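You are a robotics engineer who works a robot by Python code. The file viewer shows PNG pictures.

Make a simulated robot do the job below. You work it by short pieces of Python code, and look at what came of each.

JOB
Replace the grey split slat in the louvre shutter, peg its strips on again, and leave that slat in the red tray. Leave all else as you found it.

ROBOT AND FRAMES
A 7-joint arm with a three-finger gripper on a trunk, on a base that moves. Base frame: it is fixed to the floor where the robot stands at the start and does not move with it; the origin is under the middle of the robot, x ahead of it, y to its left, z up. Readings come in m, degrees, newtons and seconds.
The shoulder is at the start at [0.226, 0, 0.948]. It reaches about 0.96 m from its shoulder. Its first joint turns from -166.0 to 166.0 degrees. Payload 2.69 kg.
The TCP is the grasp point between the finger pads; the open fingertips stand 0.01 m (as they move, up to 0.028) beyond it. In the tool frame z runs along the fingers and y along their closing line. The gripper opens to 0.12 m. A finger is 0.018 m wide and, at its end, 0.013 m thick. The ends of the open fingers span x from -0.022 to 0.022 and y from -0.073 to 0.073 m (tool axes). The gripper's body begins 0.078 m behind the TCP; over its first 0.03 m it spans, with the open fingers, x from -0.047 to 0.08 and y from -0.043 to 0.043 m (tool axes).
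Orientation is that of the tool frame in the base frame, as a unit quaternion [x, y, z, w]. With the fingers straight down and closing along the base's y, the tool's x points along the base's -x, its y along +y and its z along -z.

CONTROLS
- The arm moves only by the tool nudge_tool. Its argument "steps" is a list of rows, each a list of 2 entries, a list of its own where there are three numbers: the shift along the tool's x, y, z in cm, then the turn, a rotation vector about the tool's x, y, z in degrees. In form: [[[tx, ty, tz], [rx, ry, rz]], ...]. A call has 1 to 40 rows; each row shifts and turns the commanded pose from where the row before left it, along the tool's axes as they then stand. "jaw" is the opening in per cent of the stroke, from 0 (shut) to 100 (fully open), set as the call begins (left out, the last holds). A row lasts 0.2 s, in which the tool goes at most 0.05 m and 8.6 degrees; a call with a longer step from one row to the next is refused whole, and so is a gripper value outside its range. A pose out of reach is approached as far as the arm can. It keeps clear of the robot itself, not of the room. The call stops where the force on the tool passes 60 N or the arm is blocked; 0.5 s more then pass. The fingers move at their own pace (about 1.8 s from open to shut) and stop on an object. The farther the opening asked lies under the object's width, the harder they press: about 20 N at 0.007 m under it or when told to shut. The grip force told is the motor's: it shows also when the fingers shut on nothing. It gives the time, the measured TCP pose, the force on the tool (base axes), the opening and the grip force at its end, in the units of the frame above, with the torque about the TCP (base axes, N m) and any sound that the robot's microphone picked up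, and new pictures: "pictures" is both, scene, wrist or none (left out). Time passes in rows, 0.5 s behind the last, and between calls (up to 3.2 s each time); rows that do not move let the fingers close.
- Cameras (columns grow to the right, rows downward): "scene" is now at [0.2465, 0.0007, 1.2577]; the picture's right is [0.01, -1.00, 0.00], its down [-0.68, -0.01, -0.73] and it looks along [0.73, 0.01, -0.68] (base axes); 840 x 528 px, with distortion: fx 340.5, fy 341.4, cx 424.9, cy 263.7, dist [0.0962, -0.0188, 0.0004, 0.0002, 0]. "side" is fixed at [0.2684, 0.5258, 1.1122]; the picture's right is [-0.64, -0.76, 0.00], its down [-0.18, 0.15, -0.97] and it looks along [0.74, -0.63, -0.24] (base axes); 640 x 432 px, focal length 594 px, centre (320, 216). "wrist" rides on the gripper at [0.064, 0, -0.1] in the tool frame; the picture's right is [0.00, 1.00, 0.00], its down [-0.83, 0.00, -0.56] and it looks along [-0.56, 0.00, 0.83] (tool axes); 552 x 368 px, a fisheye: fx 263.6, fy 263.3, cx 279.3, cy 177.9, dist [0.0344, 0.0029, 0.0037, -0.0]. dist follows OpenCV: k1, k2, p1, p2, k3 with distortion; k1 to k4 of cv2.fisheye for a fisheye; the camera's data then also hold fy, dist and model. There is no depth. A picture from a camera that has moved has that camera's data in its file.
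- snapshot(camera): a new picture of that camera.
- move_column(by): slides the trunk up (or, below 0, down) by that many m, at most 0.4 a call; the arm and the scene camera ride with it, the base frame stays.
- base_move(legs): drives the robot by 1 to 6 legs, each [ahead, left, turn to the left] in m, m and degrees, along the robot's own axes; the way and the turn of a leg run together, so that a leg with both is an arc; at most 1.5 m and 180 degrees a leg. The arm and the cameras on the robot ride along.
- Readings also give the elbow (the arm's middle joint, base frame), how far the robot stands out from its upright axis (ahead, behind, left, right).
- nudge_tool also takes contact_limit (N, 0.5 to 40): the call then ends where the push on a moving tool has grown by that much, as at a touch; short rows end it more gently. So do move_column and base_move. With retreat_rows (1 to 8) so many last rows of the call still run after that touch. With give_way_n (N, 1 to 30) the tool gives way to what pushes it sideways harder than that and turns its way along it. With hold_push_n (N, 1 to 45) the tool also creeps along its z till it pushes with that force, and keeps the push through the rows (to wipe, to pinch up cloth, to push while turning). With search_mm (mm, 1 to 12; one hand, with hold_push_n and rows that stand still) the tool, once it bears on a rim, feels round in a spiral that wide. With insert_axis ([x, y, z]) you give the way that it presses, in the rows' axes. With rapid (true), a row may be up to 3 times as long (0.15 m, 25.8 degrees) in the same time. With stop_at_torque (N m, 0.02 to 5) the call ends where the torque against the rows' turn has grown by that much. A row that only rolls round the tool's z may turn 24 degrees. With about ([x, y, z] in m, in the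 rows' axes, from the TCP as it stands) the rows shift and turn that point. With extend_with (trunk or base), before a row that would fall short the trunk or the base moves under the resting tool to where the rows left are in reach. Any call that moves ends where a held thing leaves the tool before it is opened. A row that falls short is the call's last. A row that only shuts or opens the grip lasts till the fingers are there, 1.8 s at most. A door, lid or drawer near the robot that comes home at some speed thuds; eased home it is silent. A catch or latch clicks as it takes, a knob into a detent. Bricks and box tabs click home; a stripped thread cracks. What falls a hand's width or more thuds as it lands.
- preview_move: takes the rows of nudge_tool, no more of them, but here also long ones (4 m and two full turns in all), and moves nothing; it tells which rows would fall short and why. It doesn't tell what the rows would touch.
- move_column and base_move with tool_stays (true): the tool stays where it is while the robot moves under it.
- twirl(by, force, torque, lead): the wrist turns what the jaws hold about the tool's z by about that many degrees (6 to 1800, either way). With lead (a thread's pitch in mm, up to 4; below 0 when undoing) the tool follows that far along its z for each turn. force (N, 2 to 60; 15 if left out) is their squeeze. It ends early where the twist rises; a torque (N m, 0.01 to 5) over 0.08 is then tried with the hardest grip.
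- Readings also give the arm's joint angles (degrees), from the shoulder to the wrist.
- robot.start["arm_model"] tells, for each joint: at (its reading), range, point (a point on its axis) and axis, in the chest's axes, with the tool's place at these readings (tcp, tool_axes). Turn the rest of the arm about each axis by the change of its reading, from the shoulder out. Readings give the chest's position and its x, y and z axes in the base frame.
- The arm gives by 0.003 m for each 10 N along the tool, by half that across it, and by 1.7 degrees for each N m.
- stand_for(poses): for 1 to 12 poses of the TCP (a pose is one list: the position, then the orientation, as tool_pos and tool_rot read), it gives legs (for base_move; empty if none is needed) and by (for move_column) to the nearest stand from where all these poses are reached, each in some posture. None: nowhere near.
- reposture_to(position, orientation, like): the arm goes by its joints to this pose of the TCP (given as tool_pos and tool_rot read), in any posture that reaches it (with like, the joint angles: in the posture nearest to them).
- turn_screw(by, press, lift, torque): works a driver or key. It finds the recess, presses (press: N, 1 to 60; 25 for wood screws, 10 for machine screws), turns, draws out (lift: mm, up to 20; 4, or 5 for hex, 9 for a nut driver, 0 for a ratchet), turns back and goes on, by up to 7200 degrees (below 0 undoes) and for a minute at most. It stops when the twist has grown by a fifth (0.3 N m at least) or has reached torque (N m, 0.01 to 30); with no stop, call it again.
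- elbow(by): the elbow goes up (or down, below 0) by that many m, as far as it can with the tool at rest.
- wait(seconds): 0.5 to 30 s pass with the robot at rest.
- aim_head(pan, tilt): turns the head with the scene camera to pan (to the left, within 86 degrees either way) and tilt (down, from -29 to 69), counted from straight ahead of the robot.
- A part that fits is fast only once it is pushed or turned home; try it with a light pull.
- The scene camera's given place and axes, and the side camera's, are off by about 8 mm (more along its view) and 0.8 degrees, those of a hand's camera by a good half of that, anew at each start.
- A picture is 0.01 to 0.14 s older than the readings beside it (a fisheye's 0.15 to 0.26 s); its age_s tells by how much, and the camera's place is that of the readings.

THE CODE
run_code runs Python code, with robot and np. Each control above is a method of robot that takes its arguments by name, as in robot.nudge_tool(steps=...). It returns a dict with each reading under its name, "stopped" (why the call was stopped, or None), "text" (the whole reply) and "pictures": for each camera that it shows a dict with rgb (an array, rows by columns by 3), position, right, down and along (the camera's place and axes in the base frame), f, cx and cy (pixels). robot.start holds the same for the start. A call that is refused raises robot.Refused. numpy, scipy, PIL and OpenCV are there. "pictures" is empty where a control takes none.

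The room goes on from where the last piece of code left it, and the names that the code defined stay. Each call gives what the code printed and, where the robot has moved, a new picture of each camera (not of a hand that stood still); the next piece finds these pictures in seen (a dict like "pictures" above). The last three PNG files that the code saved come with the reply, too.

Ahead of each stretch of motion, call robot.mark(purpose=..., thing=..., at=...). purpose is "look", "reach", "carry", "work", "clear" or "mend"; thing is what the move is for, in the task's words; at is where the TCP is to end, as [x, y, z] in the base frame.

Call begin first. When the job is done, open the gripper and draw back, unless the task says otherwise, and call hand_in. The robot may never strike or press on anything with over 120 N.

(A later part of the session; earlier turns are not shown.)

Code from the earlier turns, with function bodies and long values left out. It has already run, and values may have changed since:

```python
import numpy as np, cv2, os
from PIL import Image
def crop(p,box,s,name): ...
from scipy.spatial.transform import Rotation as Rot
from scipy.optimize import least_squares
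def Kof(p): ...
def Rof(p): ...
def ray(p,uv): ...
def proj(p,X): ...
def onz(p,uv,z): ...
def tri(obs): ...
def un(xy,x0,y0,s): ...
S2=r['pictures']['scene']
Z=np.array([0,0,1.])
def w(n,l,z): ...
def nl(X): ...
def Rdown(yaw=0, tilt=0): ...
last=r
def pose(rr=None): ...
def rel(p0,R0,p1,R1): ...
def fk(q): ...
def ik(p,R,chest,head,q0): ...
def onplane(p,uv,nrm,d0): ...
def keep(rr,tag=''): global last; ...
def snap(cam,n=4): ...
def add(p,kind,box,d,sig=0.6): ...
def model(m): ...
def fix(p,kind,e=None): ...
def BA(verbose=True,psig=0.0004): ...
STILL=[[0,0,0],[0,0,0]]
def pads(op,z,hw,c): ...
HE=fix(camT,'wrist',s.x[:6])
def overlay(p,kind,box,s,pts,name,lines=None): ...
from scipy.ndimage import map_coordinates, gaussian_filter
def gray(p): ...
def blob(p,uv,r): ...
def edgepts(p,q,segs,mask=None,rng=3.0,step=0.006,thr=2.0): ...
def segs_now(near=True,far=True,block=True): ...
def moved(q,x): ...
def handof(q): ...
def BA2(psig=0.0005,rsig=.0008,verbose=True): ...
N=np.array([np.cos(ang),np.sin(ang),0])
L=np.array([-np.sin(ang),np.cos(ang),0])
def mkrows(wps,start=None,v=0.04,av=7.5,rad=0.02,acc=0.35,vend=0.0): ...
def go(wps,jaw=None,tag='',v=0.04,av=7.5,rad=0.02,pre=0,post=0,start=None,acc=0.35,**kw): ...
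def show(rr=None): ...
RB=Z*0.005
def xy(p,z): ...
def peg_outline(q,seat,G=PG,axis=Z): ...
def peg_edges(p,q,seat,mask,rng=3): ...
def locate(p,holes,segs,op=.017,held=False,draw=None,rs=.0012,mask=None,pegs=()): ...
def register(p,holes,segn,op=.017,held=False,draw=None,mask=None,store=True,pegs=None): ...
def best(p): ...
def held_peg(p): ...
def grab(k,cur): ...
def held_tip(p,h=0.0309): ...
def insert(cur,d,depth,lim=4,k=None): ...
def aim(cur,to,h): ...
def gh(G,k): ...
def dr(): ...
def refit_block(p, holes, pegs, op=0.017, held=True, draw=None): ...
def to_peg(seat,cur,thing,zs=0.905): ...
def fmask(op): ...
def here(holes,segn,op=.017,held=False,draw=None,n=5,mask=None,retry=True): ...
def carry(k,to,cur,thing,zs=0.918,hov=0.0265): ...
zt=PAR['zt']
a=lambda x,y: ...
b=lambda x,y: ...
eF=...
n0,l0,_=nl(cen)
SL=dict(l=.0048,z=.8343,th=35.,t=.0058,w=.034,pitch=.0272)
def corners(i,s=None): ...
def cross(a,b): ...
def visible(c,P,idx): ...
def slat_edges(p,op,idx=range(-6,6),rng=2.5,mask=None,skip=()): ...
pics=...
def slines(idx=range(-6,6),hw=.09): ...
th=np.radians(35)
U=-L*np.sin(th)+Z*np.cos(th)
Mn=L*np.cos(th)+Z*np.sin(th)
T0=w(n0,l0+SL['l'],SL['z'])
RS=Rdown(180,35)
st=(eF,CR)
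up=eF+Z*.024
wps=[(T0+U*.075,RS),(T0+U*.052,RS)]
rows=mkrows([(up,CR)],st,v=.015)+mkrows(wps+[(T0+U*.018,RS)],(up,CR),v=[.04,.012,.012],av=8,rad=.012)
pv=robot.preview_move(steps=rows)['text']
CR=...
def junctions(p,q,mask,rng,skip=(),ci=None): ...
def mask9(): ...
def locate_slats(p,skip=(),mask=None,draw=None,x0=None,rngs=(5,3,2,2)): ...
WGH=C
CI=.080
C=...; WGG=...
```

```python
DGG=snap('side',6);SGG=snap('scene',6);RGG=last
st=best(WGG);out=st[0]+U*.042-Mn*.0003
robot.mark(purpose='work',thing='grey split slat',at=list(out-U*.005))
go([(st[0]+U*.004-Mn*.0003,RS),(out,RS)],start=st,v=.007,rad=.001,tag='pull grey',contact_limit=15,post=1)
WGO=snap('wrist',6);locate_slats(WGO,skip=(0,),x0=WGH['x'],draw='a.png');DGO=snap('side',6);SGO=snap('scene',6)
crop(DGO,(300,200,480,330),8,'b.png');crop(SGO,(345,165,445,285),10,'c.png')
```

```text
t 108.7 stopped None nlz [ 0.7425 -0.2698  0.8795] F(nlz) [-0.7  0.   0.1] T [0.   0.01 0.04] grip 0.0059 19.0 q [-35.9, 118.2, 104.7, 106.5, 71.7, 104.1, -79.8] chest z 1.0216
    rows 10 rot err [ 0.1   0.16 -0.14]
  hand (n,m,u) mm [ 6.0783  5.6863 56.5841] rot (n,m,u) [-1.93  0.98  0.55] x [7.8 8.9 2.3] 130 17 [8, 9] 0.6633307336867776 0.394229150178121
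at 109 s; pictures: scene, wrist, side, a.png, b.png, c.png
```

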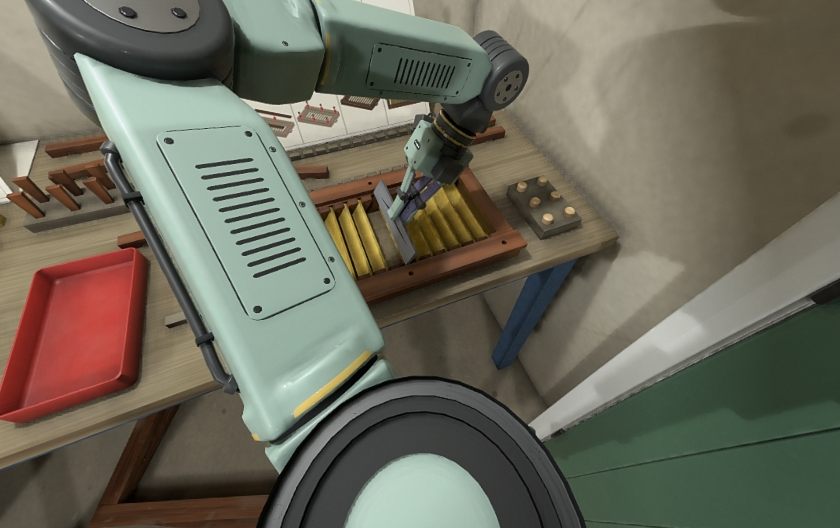

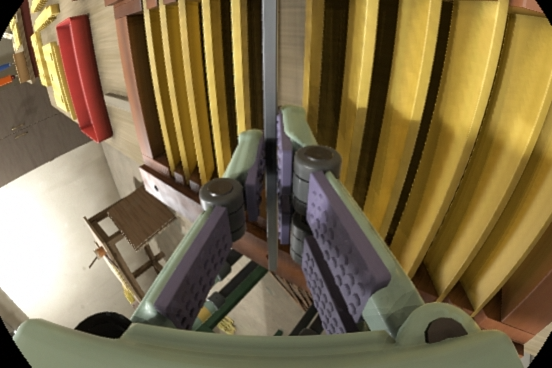

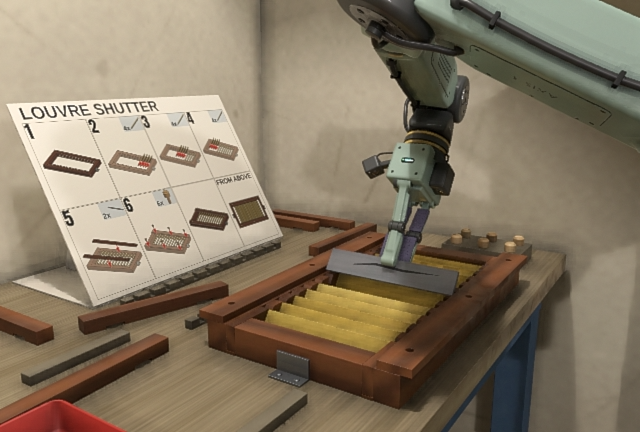

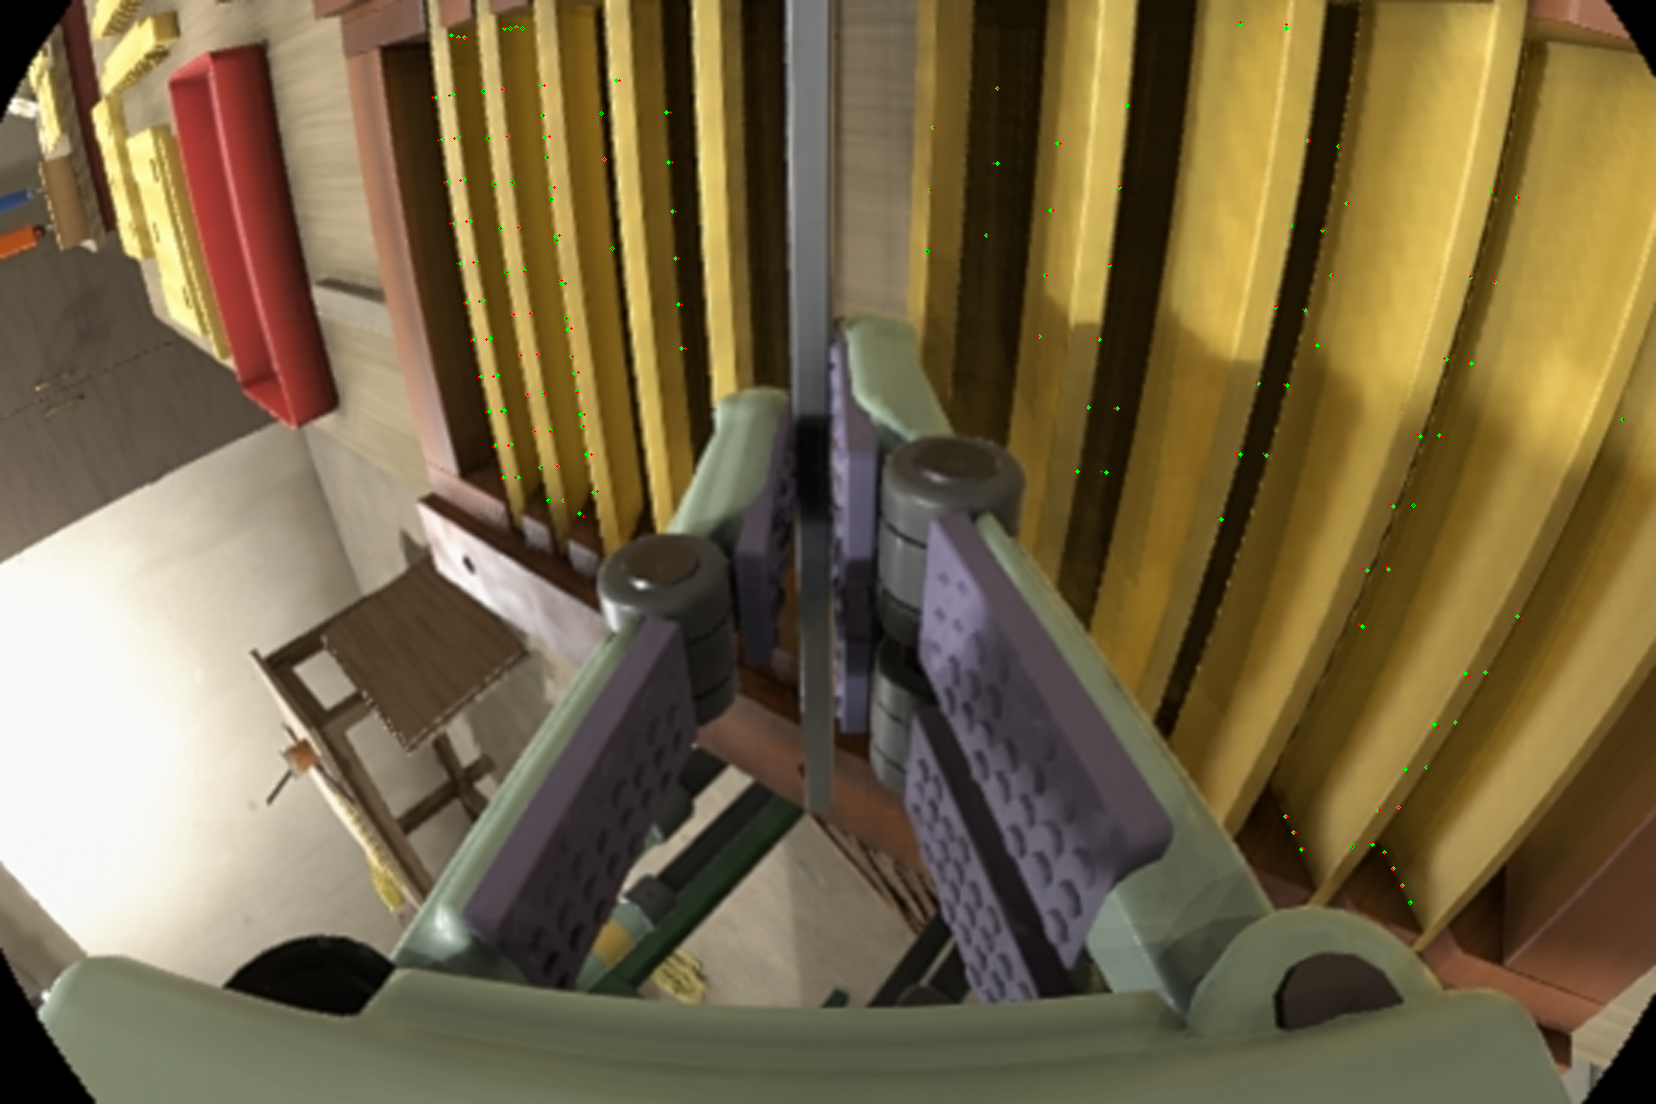

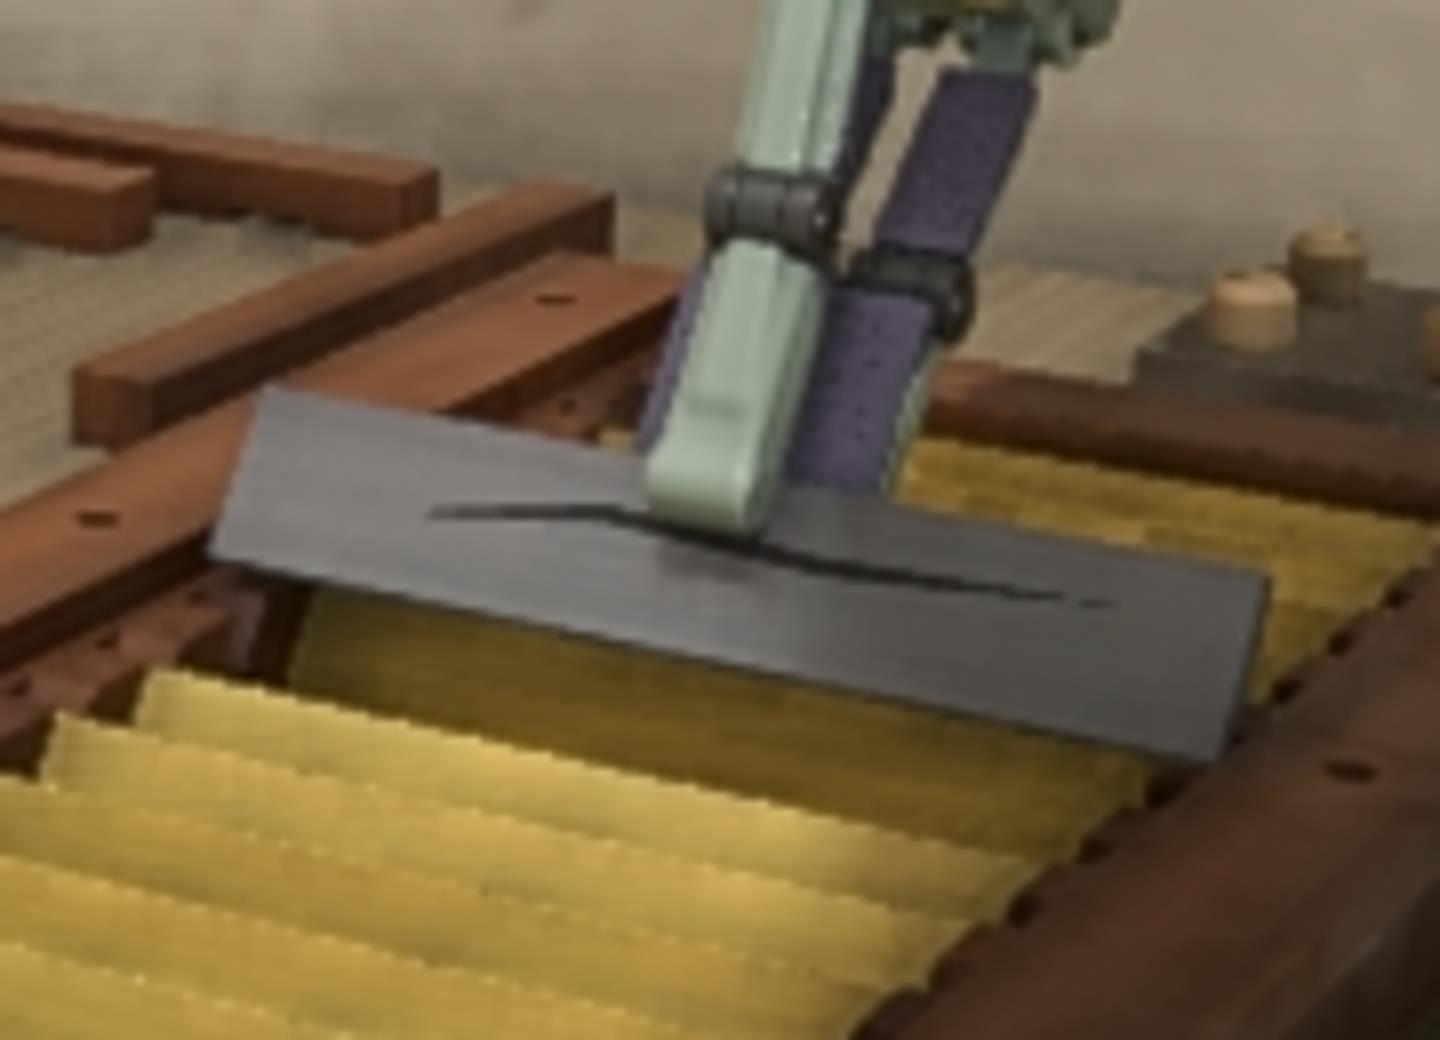

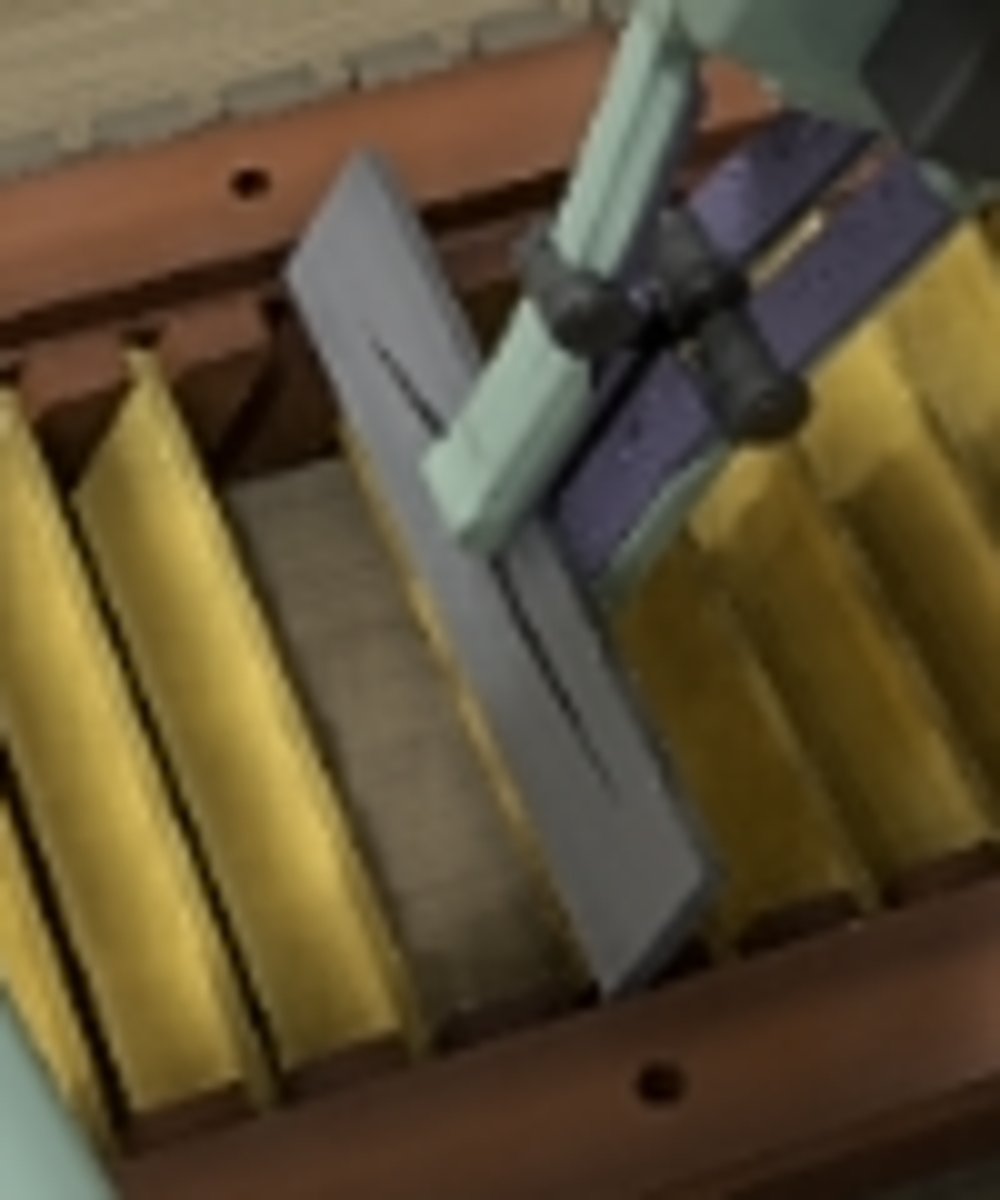

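```python
def x_from(p,hand): return np.r_[hand-handof(fix(p,'wrist'))[0],0,0,0]
def maskS():
    m=mask9();m[:280,258:282]=1;return m
locate_slats(WGO,skip=(0,),x0=x_from(WGO,out),rngs=(3,2,2),mask=maskS(),draw='a.png');RGO=last
st=(out,RS);tray=w(.738,.2045,.849)
wps=[(out+U*.02+Z*.012,RS),(w(.740,.0,.912),RS),(xy(tray,.905),RS),(tray+Z*.012,RS)]
rows=mkrows(wps,st,v=[.02,.045,.045,.02],rad=[.015,.05,.025]);pv=robot.preview_move(steps=rows)['text'];print(pv)
if 'every row' in pv:
    robot.mark(purpose='carry',thing='grey split slat',at=list(tray-U*.005))
    go(wps,start=st,v=[.02,.045,.045,.02],rad=[.015,.05,.025],tag='to tray')
    go([(tray-Z*.004,RS)],start=(tray+Z*.012,RS),v=.004,contact_limit=2.5,tag='down tray')
    C=snap('wrist',5);Sn=snap('scene',5);crop(C,(0,0,552,368),3,'b.png')
```

```text
hand (n,m,u) mm [-0.1898 -0.4387 57.5622] rot (n,m,u) [ 0.19 -0.1   0.2 ] x [-0.3 -0.5 -1.7] 171 14 [13, 1] 0.20206068385572581 0.1414558067855543
every row is in reach
t 112.5 stopped None nlz [0.737  0.2067 0.8604] F(nlz) [ 1.   0.8 -0.2] T [-0.01 -0.01  0.  ] grip 0.0059 20.1 q [-101.1, 108.2, 97.7, 112.4, 107.1, 92.6, -28.5] chest z 1.0213
    rows 17 rot err [ 0.35  0.12 -0.14]
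t 114.7 stopped stopped in row 7: the force on the tool changed by as much as was asked; the commanded pose now lies on the row's line, as far along as the tool got nlz [0.7362 0.2064 0.8442] F(nlz) [-0.   0.5  0.1] T [-0.02  0.05 -0.01] grip 0.0059 19.2 q [-100.5, 107.1, 99.4, 112.6, 108.5, 92.0, -29.7] chest z 1.0213
    ["stopped in row 7: the force on the tool changed by as much as was asked; the commanded pose now lies on the row's line, as far along as the tool got"]
    rows 7 rot err [ 0.08  0.01 -0.07]
at 115 s; pictures: scene, wrist, side, a.png, b.png
```

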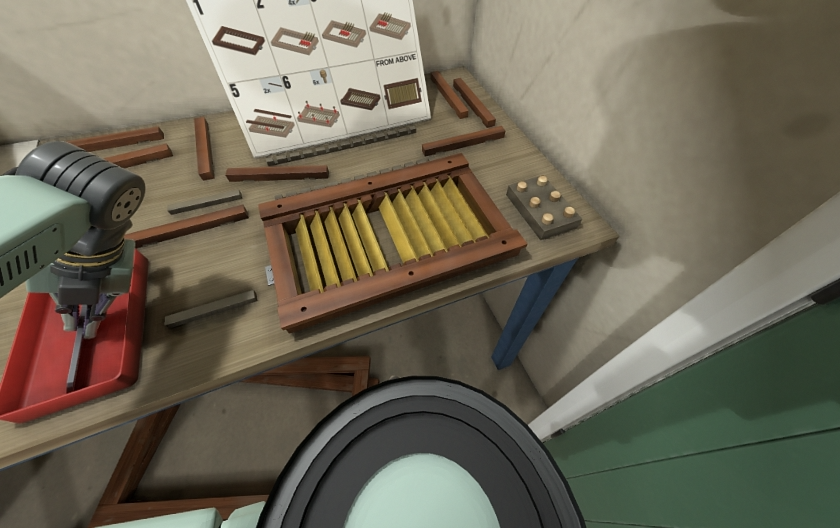

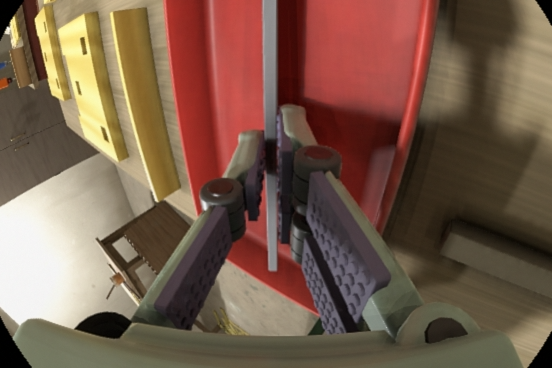

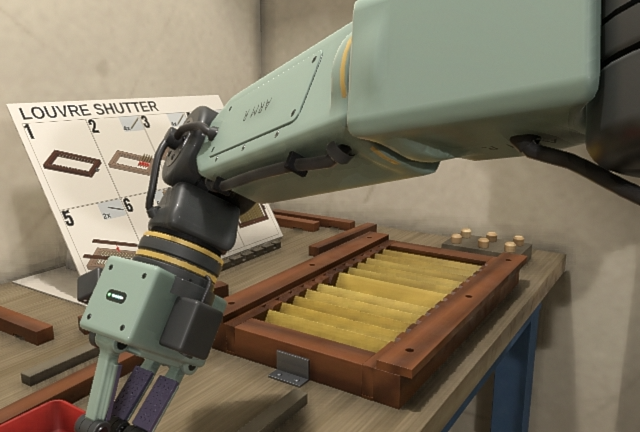

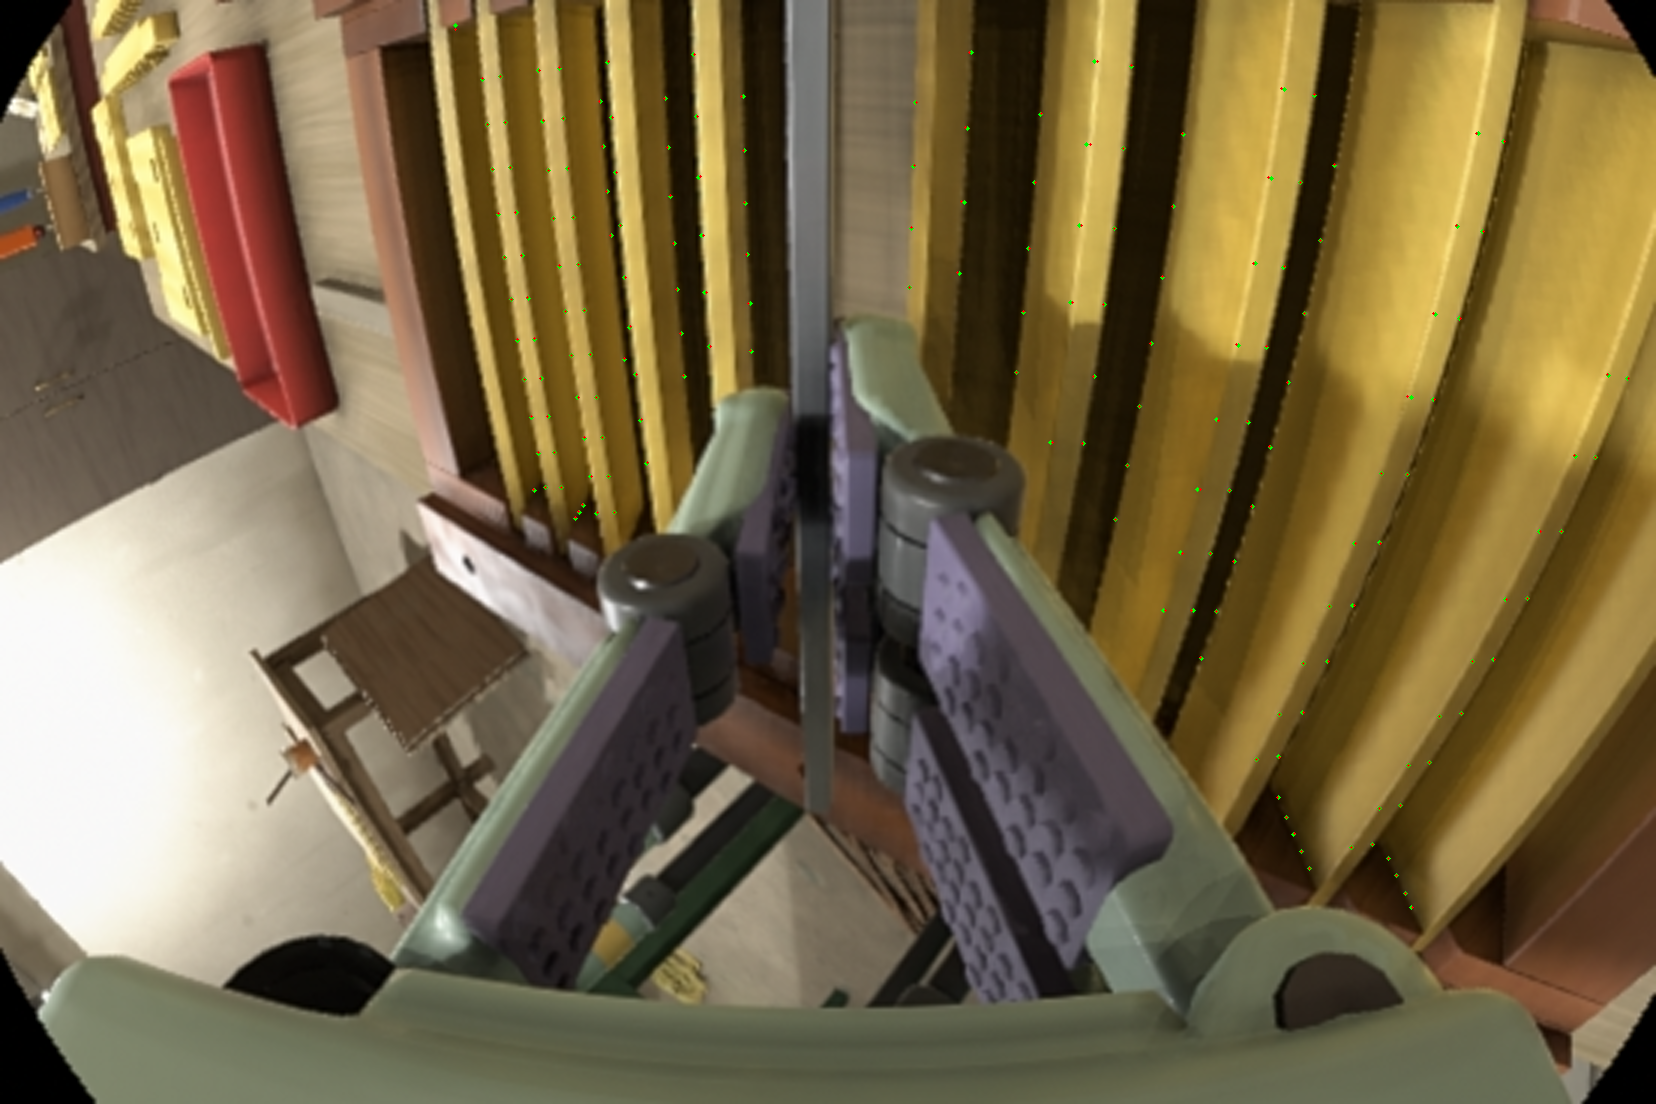

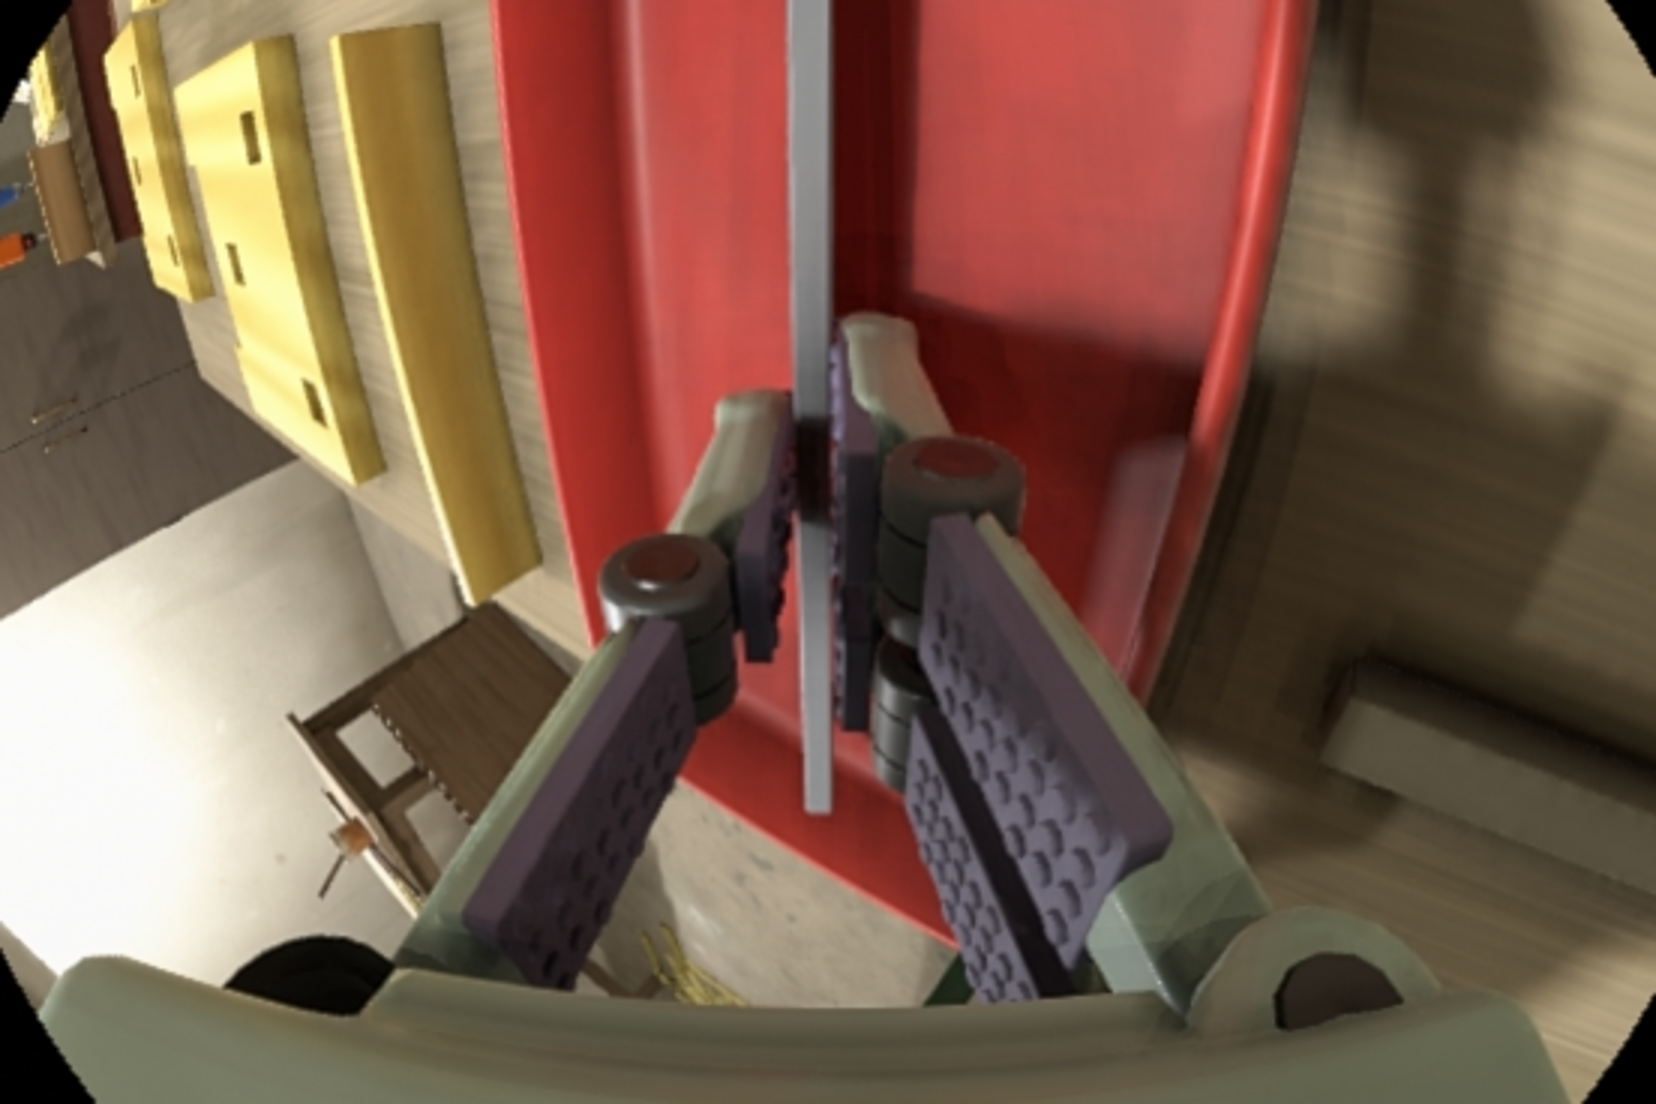

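```python
WT=C;q=fix(WT,'wrist');q=moved(q,np.r_[pose()[0]+U*.005-handof(q)[0],0,0,0]*.5)
print(nl(handof(q)[0]))
fb=nl(onz(q,un((439,24),0,0,3),zt));nb=nl(onz(q,un((541,565),0,0,3),zt));print(fb,nb,np.linalg.norm(fb-nb),np.degrees(np.arctan2(*(fb-nb)[[1,0]])))
for uv,l_ in (((342,36),fb[1]),((474,604),nb[1])): print(nl(onplane(q,un(uv,0,0,3),L,l_)))
print('from head view',nl(onz(fix(S2,'scene'),un((352,597),400,260,8),zt)))
print('stool side',nl(onz(q,un([(384,470),(293,36)],0,0,3),zt)))
```

```text
[0.7378 0.2035 0.8491]
[0.8198 0.3675 0.8048] [0.6377 0.3614 0.8048] 0.1822212496167494 1.9083265767962025
[0.8197 0.3675 0.8344]
[0.6384 0.3614 0.8347]
from head view [0.6373 0.361  0.8048]
stool side [[0.6359 0.4951 0.8048]
 [0.8347 0.4933 0.8048]]
at 115 s; pictures: none, as the robot has not moved
```

```python
st=(pose()[0]+U*.005,RS);st=(w(.7378,.2035,.8485),RS)
robot.mark(purpose='clear',thing='grey split slat',at=list(st[0]+U*.03))
keep(robot.nudge_tool(steps=[STILL],jaw=17),'open');show()
RV=Rdown(181.9);sp=w(.7288,.367,.8368)
robot.mark(purpose='reach',thing='new slat',at=list(sp+Z*.011))
wps=[(st[0]+U*.03,RS),(w(.736,.20,.905),Rdown(180.3,27)),(xy(sp,.905),RV),(sp+Z*.042,RV)]
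go(wps,start=st,v=[.015,.03,.04,.015],rad=[.012,.025,.015],av=7,post=2,tag='to spare');CR=RV
C=snap('wrist',6);crop(C,(0,0,552,368),3,'a.png');print(nl(handof(fix(C,'wrist'))[0]),C['age_s'])
```

```text
t 115.2 stopped None nlz [0.7362 0.2064 0.8442] F(nlz) [-0.1  0.   0.8] T [-0.03 -0.   -0.01] grip 0.0201 0.1 q [-100.5, 107.1, 99.4, 112.6, 108.5, 92.0, -29.7] chest z 1.0213
    ['mean force: [0.17, -0.42, 0.23]']
t 117.9 stopped None nlz [0.7285 0.3712 0.8756] F(nlz) [ 1.1 -0.5  0.5] T [ 0.   -0.03  0.01] grip 0.0201 0.1 q [-100.7, 98.9, 89.3, 61.7, 83.0, 94.7, 19.7] chest z 1.0213
    ['mean force: [-0.06, 0.12, -0.31]']
    rows 13 rot err [0.48 0.17 0.01]
[0.7296 0.3707 0.881 ] 0.232
at 118 s; pictures: scene, wrist, side, a.png
```

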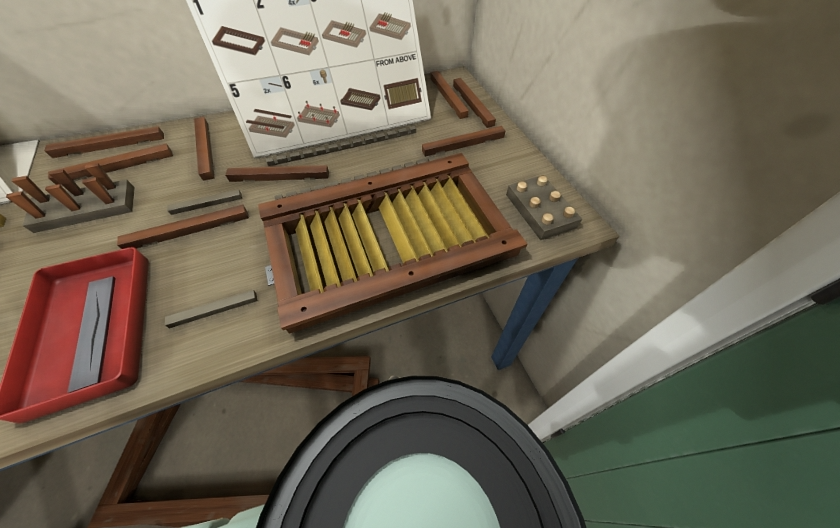

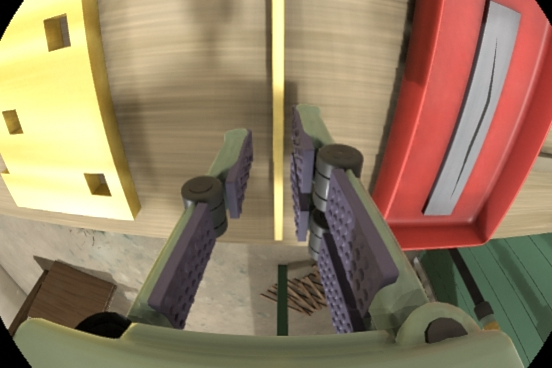

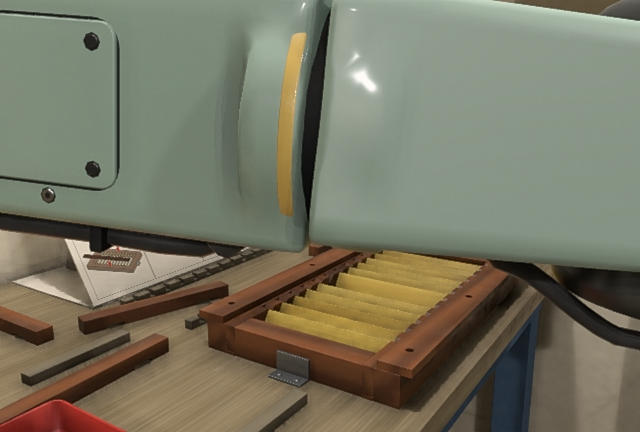

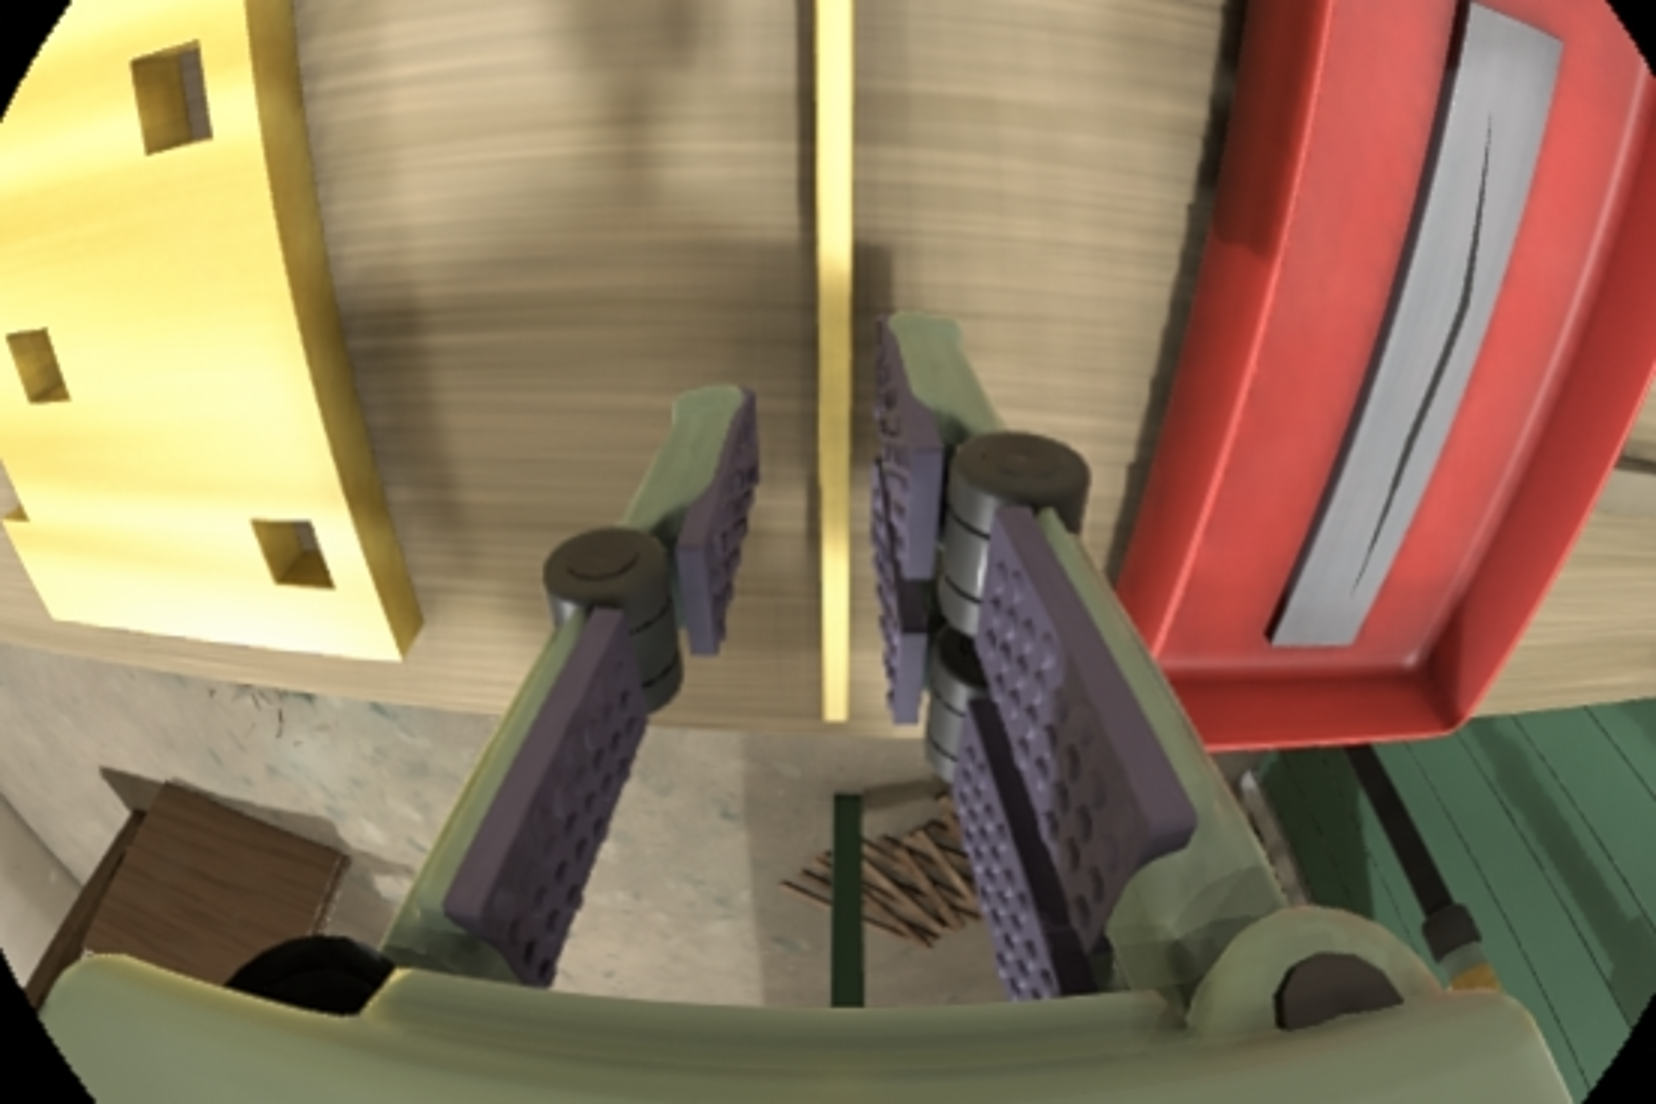

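```python
def slat_in_hand(p,zt_,rows=(10,40,70,100),end=None,bright=True):
    g=gray(p);pts=[]
    for y in rows:
        pr=g[y-2:y+3,255:295].mean(0);d=np.gradient(gaussian_filter(pr,.7));xs=np.arange(255,295)
        def pk(d):
            j=np.argmax(d);wv=np.clip(d-d[j]*.5,0,None)*(np.abs(np.arange(len(d))-j)<3);return (wv*xs).sum()/wv.sum()
        a,b=pk(d),pk(-d);A,B=onz(HE,[(a,y),(b,y)],zt_);pts.append(((A+B)/2)[:2].tolist()+[B[1]-A[1]])
    print(np.round(np.array(pts)*1000,2).tolist());return np.array(pts)
print('grey');g_=slat_in_hand(WT,.016,rows=(10,50,90,200,255));print(onz(HE,un((818,813),0,0,3),.016)*1000)
print('spare');s_=slat_in_hand(C,.0442,rows=(10,50,90,200,230));print(onz(HE,un((835,720),0,0,3),.0442)*1000)
print(np.degrees(np.polyfit(g_[:,0],g_[:,1],1)[0]),np.polyfit(g_[:,0],g_[:,1],1)[1],np.degrees(np.polyfit(s_[:,0],s_[:,1],1)[0]),np.polyfit(s_[:,0],s_[:,1],1)[1])
q=fix(C,'wrist');print('near end',nl(onz(q,un((835,720),0,0,3),.8368)))
print('grey flat',nl(onz(q,un([(1472,3),(1563,42),(1272,645),(1355,646)],0,0,3),.8128)))
```

```text
grey
[[65.49, -0.29, 5.6], [49.27, -0.38, 5.75], [32.24, -0.36, 5.72], [-26.75, -0.83, 10.11], [-72.6, -0.68, 5.78]]
[-89.7275  -0.7992  16.    ]
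spare
[[66.53, 2.97, 5.65], [46.16, 2.99, 5.82], [24.77, 3.16, 5.76], [-49.31, 3.22, 5.92], [-77.8, 3.2, 5.64]]
[-88.1642   3.057   44.2   ]
0.19874512382008788 -0.0005407332872744181 -0.0951280165838614 0.0031126804037122377
near end [0.6418 0.365  0.8368]
grey flat [[0.8292 0.2326 0.8128]
 [0.8294 0.2017 0.8128]
 [0.6485 0.2336 0.8128]
 [0.6477 0.2009 0.8128]]
at 118 s; pictures: none, as the robot has not moved
```

```python
h=w(.7296,.3707,.881);g=h+RV[:,1]*.0031+N*.0005-Z*.028
go([(g+Z*.016,RV),(g,RV)],start=(h,RV),rad=.004,v=.007,contact_limit=4,tag='down spare')
C=snap('wrist',4);s_=slat_in_hand(C,.0165,rows=(10,50,90,255))
if not last['stopped'] and abs(s_[:,1].mean())<.003:
    keep(robot.nudge_tool(steps=[STILL,STILL],jaw=0),'grip');show()
C=snap('wrist',6);s_=slat_in_hand(C,.016,rows=(10,50,90,255));crop(C,(150,0,420,300),4,'a.png');WNG=C
```

```text
t 119.8 stopped None nlz [0.7274 0.3655 0.8476] F(nlz) [-0.4 -0.5  0. ] T [-0.02 -0.    0.03] grip 0.0201 0.0 q [-101.6, 96.9, 90.5, 64.1, 84.1, 92.5, 18.4] chest z 1.0213
    rows 7 rot err [0.48 0.17 0.01]
[[65.52, -1.47, 5.6], [49.22, -1.48, 5.66], [32.11, -1.32, 5.7], [-73.21, -1.19, 5.42]]
t 120.8 stopped None nlz [0.7262 0.367  0.8483] F(nlz) [-0.2 -0.6 -0.3] T [-0.03 -0.01  0.01] grip 0.006 19.3 q [-101.4, 96.8, 90.5, 63.8, 84.1, 92.5, 18.6] chest z 1.0213
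    ['mean force: [0.09, 0.15, 0.31]']
[[65.48, -0.07, 5.61], [49.27, -0.14, 5.63], [32.24, -0.18, 5.63], [-72.6, -0.56, 5.48]]
at 121 s; pictures: scene, wrist, side, a.png
```

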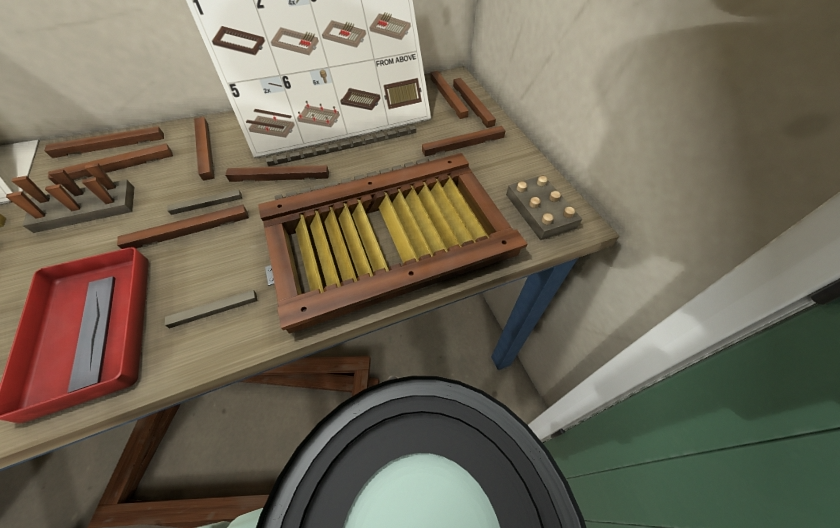

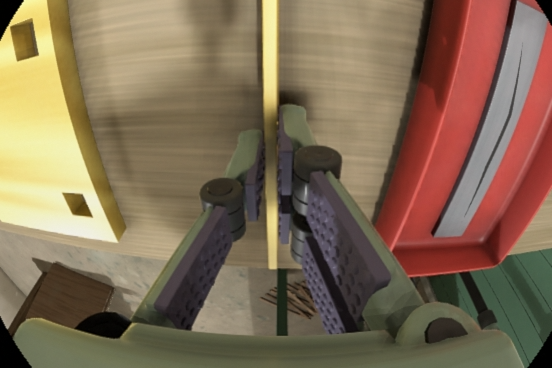

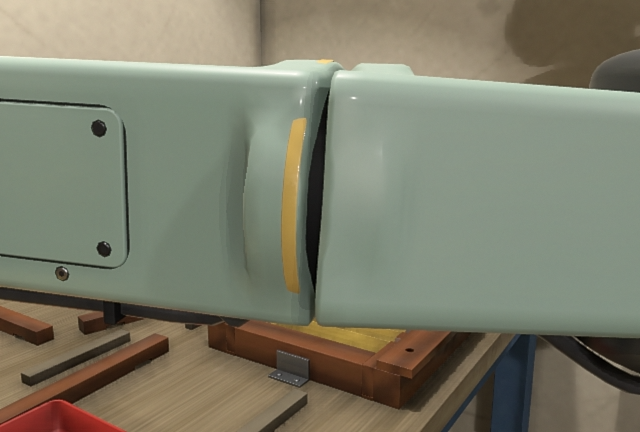

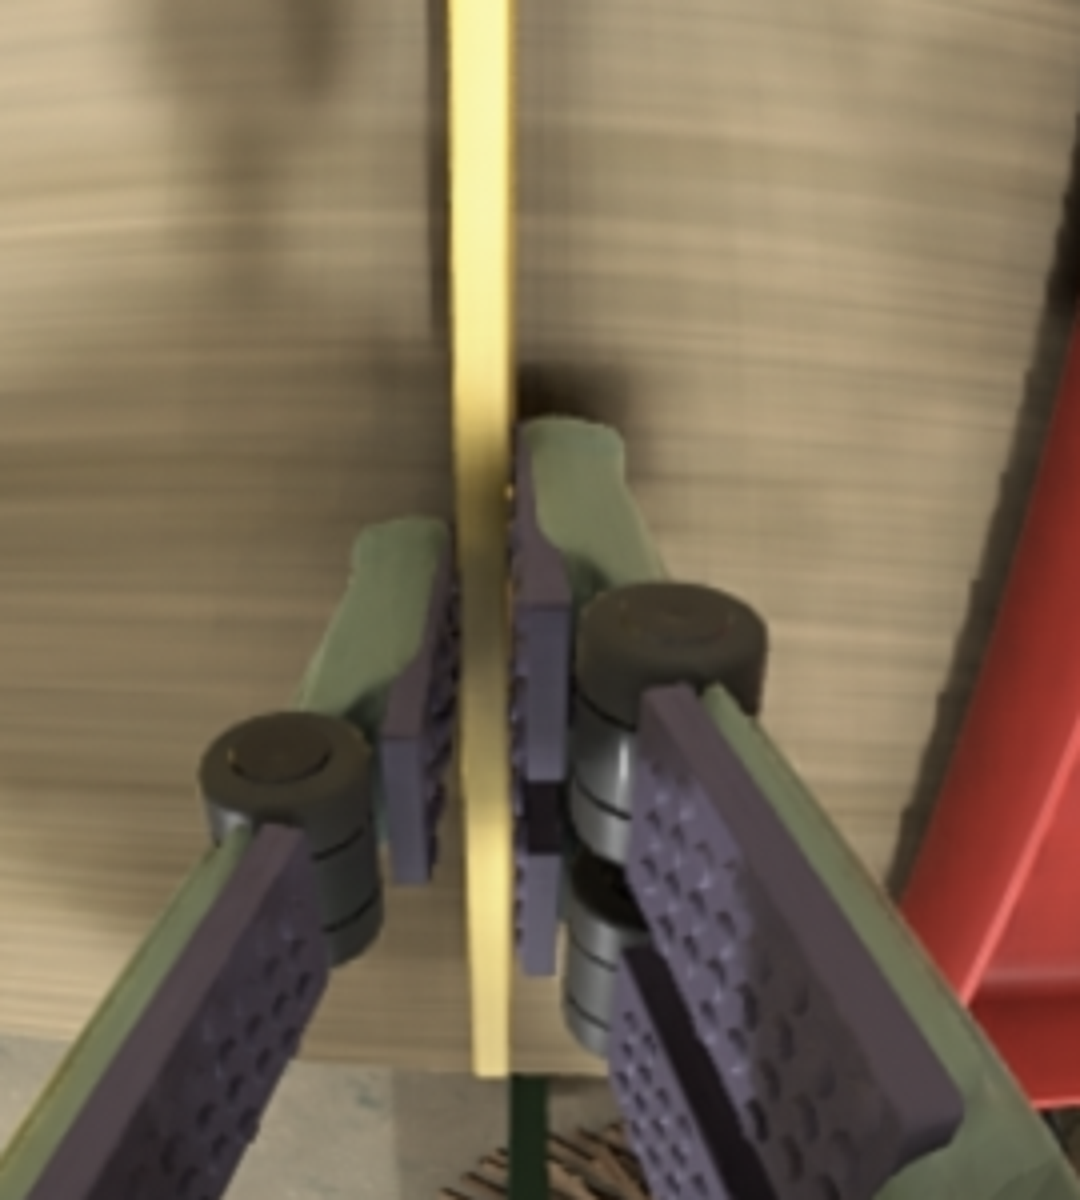

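```python
st=(g+L*.0003,RV);hov=T0+U*.0595+N*.0000-Mn*.0002
wps=[(xy(st[0],.912),RV),(w(n0,-.22,.917),Rdown(180,31)),(hov+U*.028,RS),(hov,RS)]
kw=dict(v=[.025,.045,.03,.01],rad=[.03,.03,.012])
pv=robot.preview_move(steps=mkrows(wps,st,**kw))['text'];print(pv)
if 'every row' in pv:
    robot.mark(purpose='carry',thing='new slat',at=list(T0+U*.011))
    go(wps,start=st,post=2,tag='carry new slat',**kw);CR=RS
    WNO=snap('wrist',6);locate_slats(WNO,skip=(0,),x0=x_from(WNO,hov),rngs=(4,3,2,2),mask=maskS(),draw='a.png');DNO=snap('side',6);SNO=snap('scene',6)
    s_=slat_in_hand(WNO,.016,rows=(10,50,90,255))
    crop(DNO,(300,200,480,330),8,'b.png');crop(SNO,(345,165,445,285),10,'c.png')
```

```text
every row is in reach
t 125.9 stopped None nlz [ 0.7423 -0.2746  0.8759] F(nlz) [1.  0.2 0.6] T [-0.03  0.07  0.02] grip 0.006 20.2 q [-36.0, 113.0, 101.2, 105.8, 75.0, 108.9, -81.7] chest z 1.0216
    ['mean force: [-0.07, -0.1, 0.58]']
    rows 24 rot err [0.34 0.05 0.08]
  hand (n,m,u) mm [ 0.9089 -0.2339 58.8415] rot (n,m,u) [ 0.57 -0.04  0.31] x [0.8 4.4 1.9] 124 11 [8, 3] 0.22837008572368922 0.9448227933922286
[[65.49, -0.43, 5.4], [49.27, -0.55, 5.41], [32.24, -0.59, 5.25], [-72.6, 7.14, -8.38]]
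at 126 s; pictures: scene, wrist, side, a.png, b.png, c.png
```

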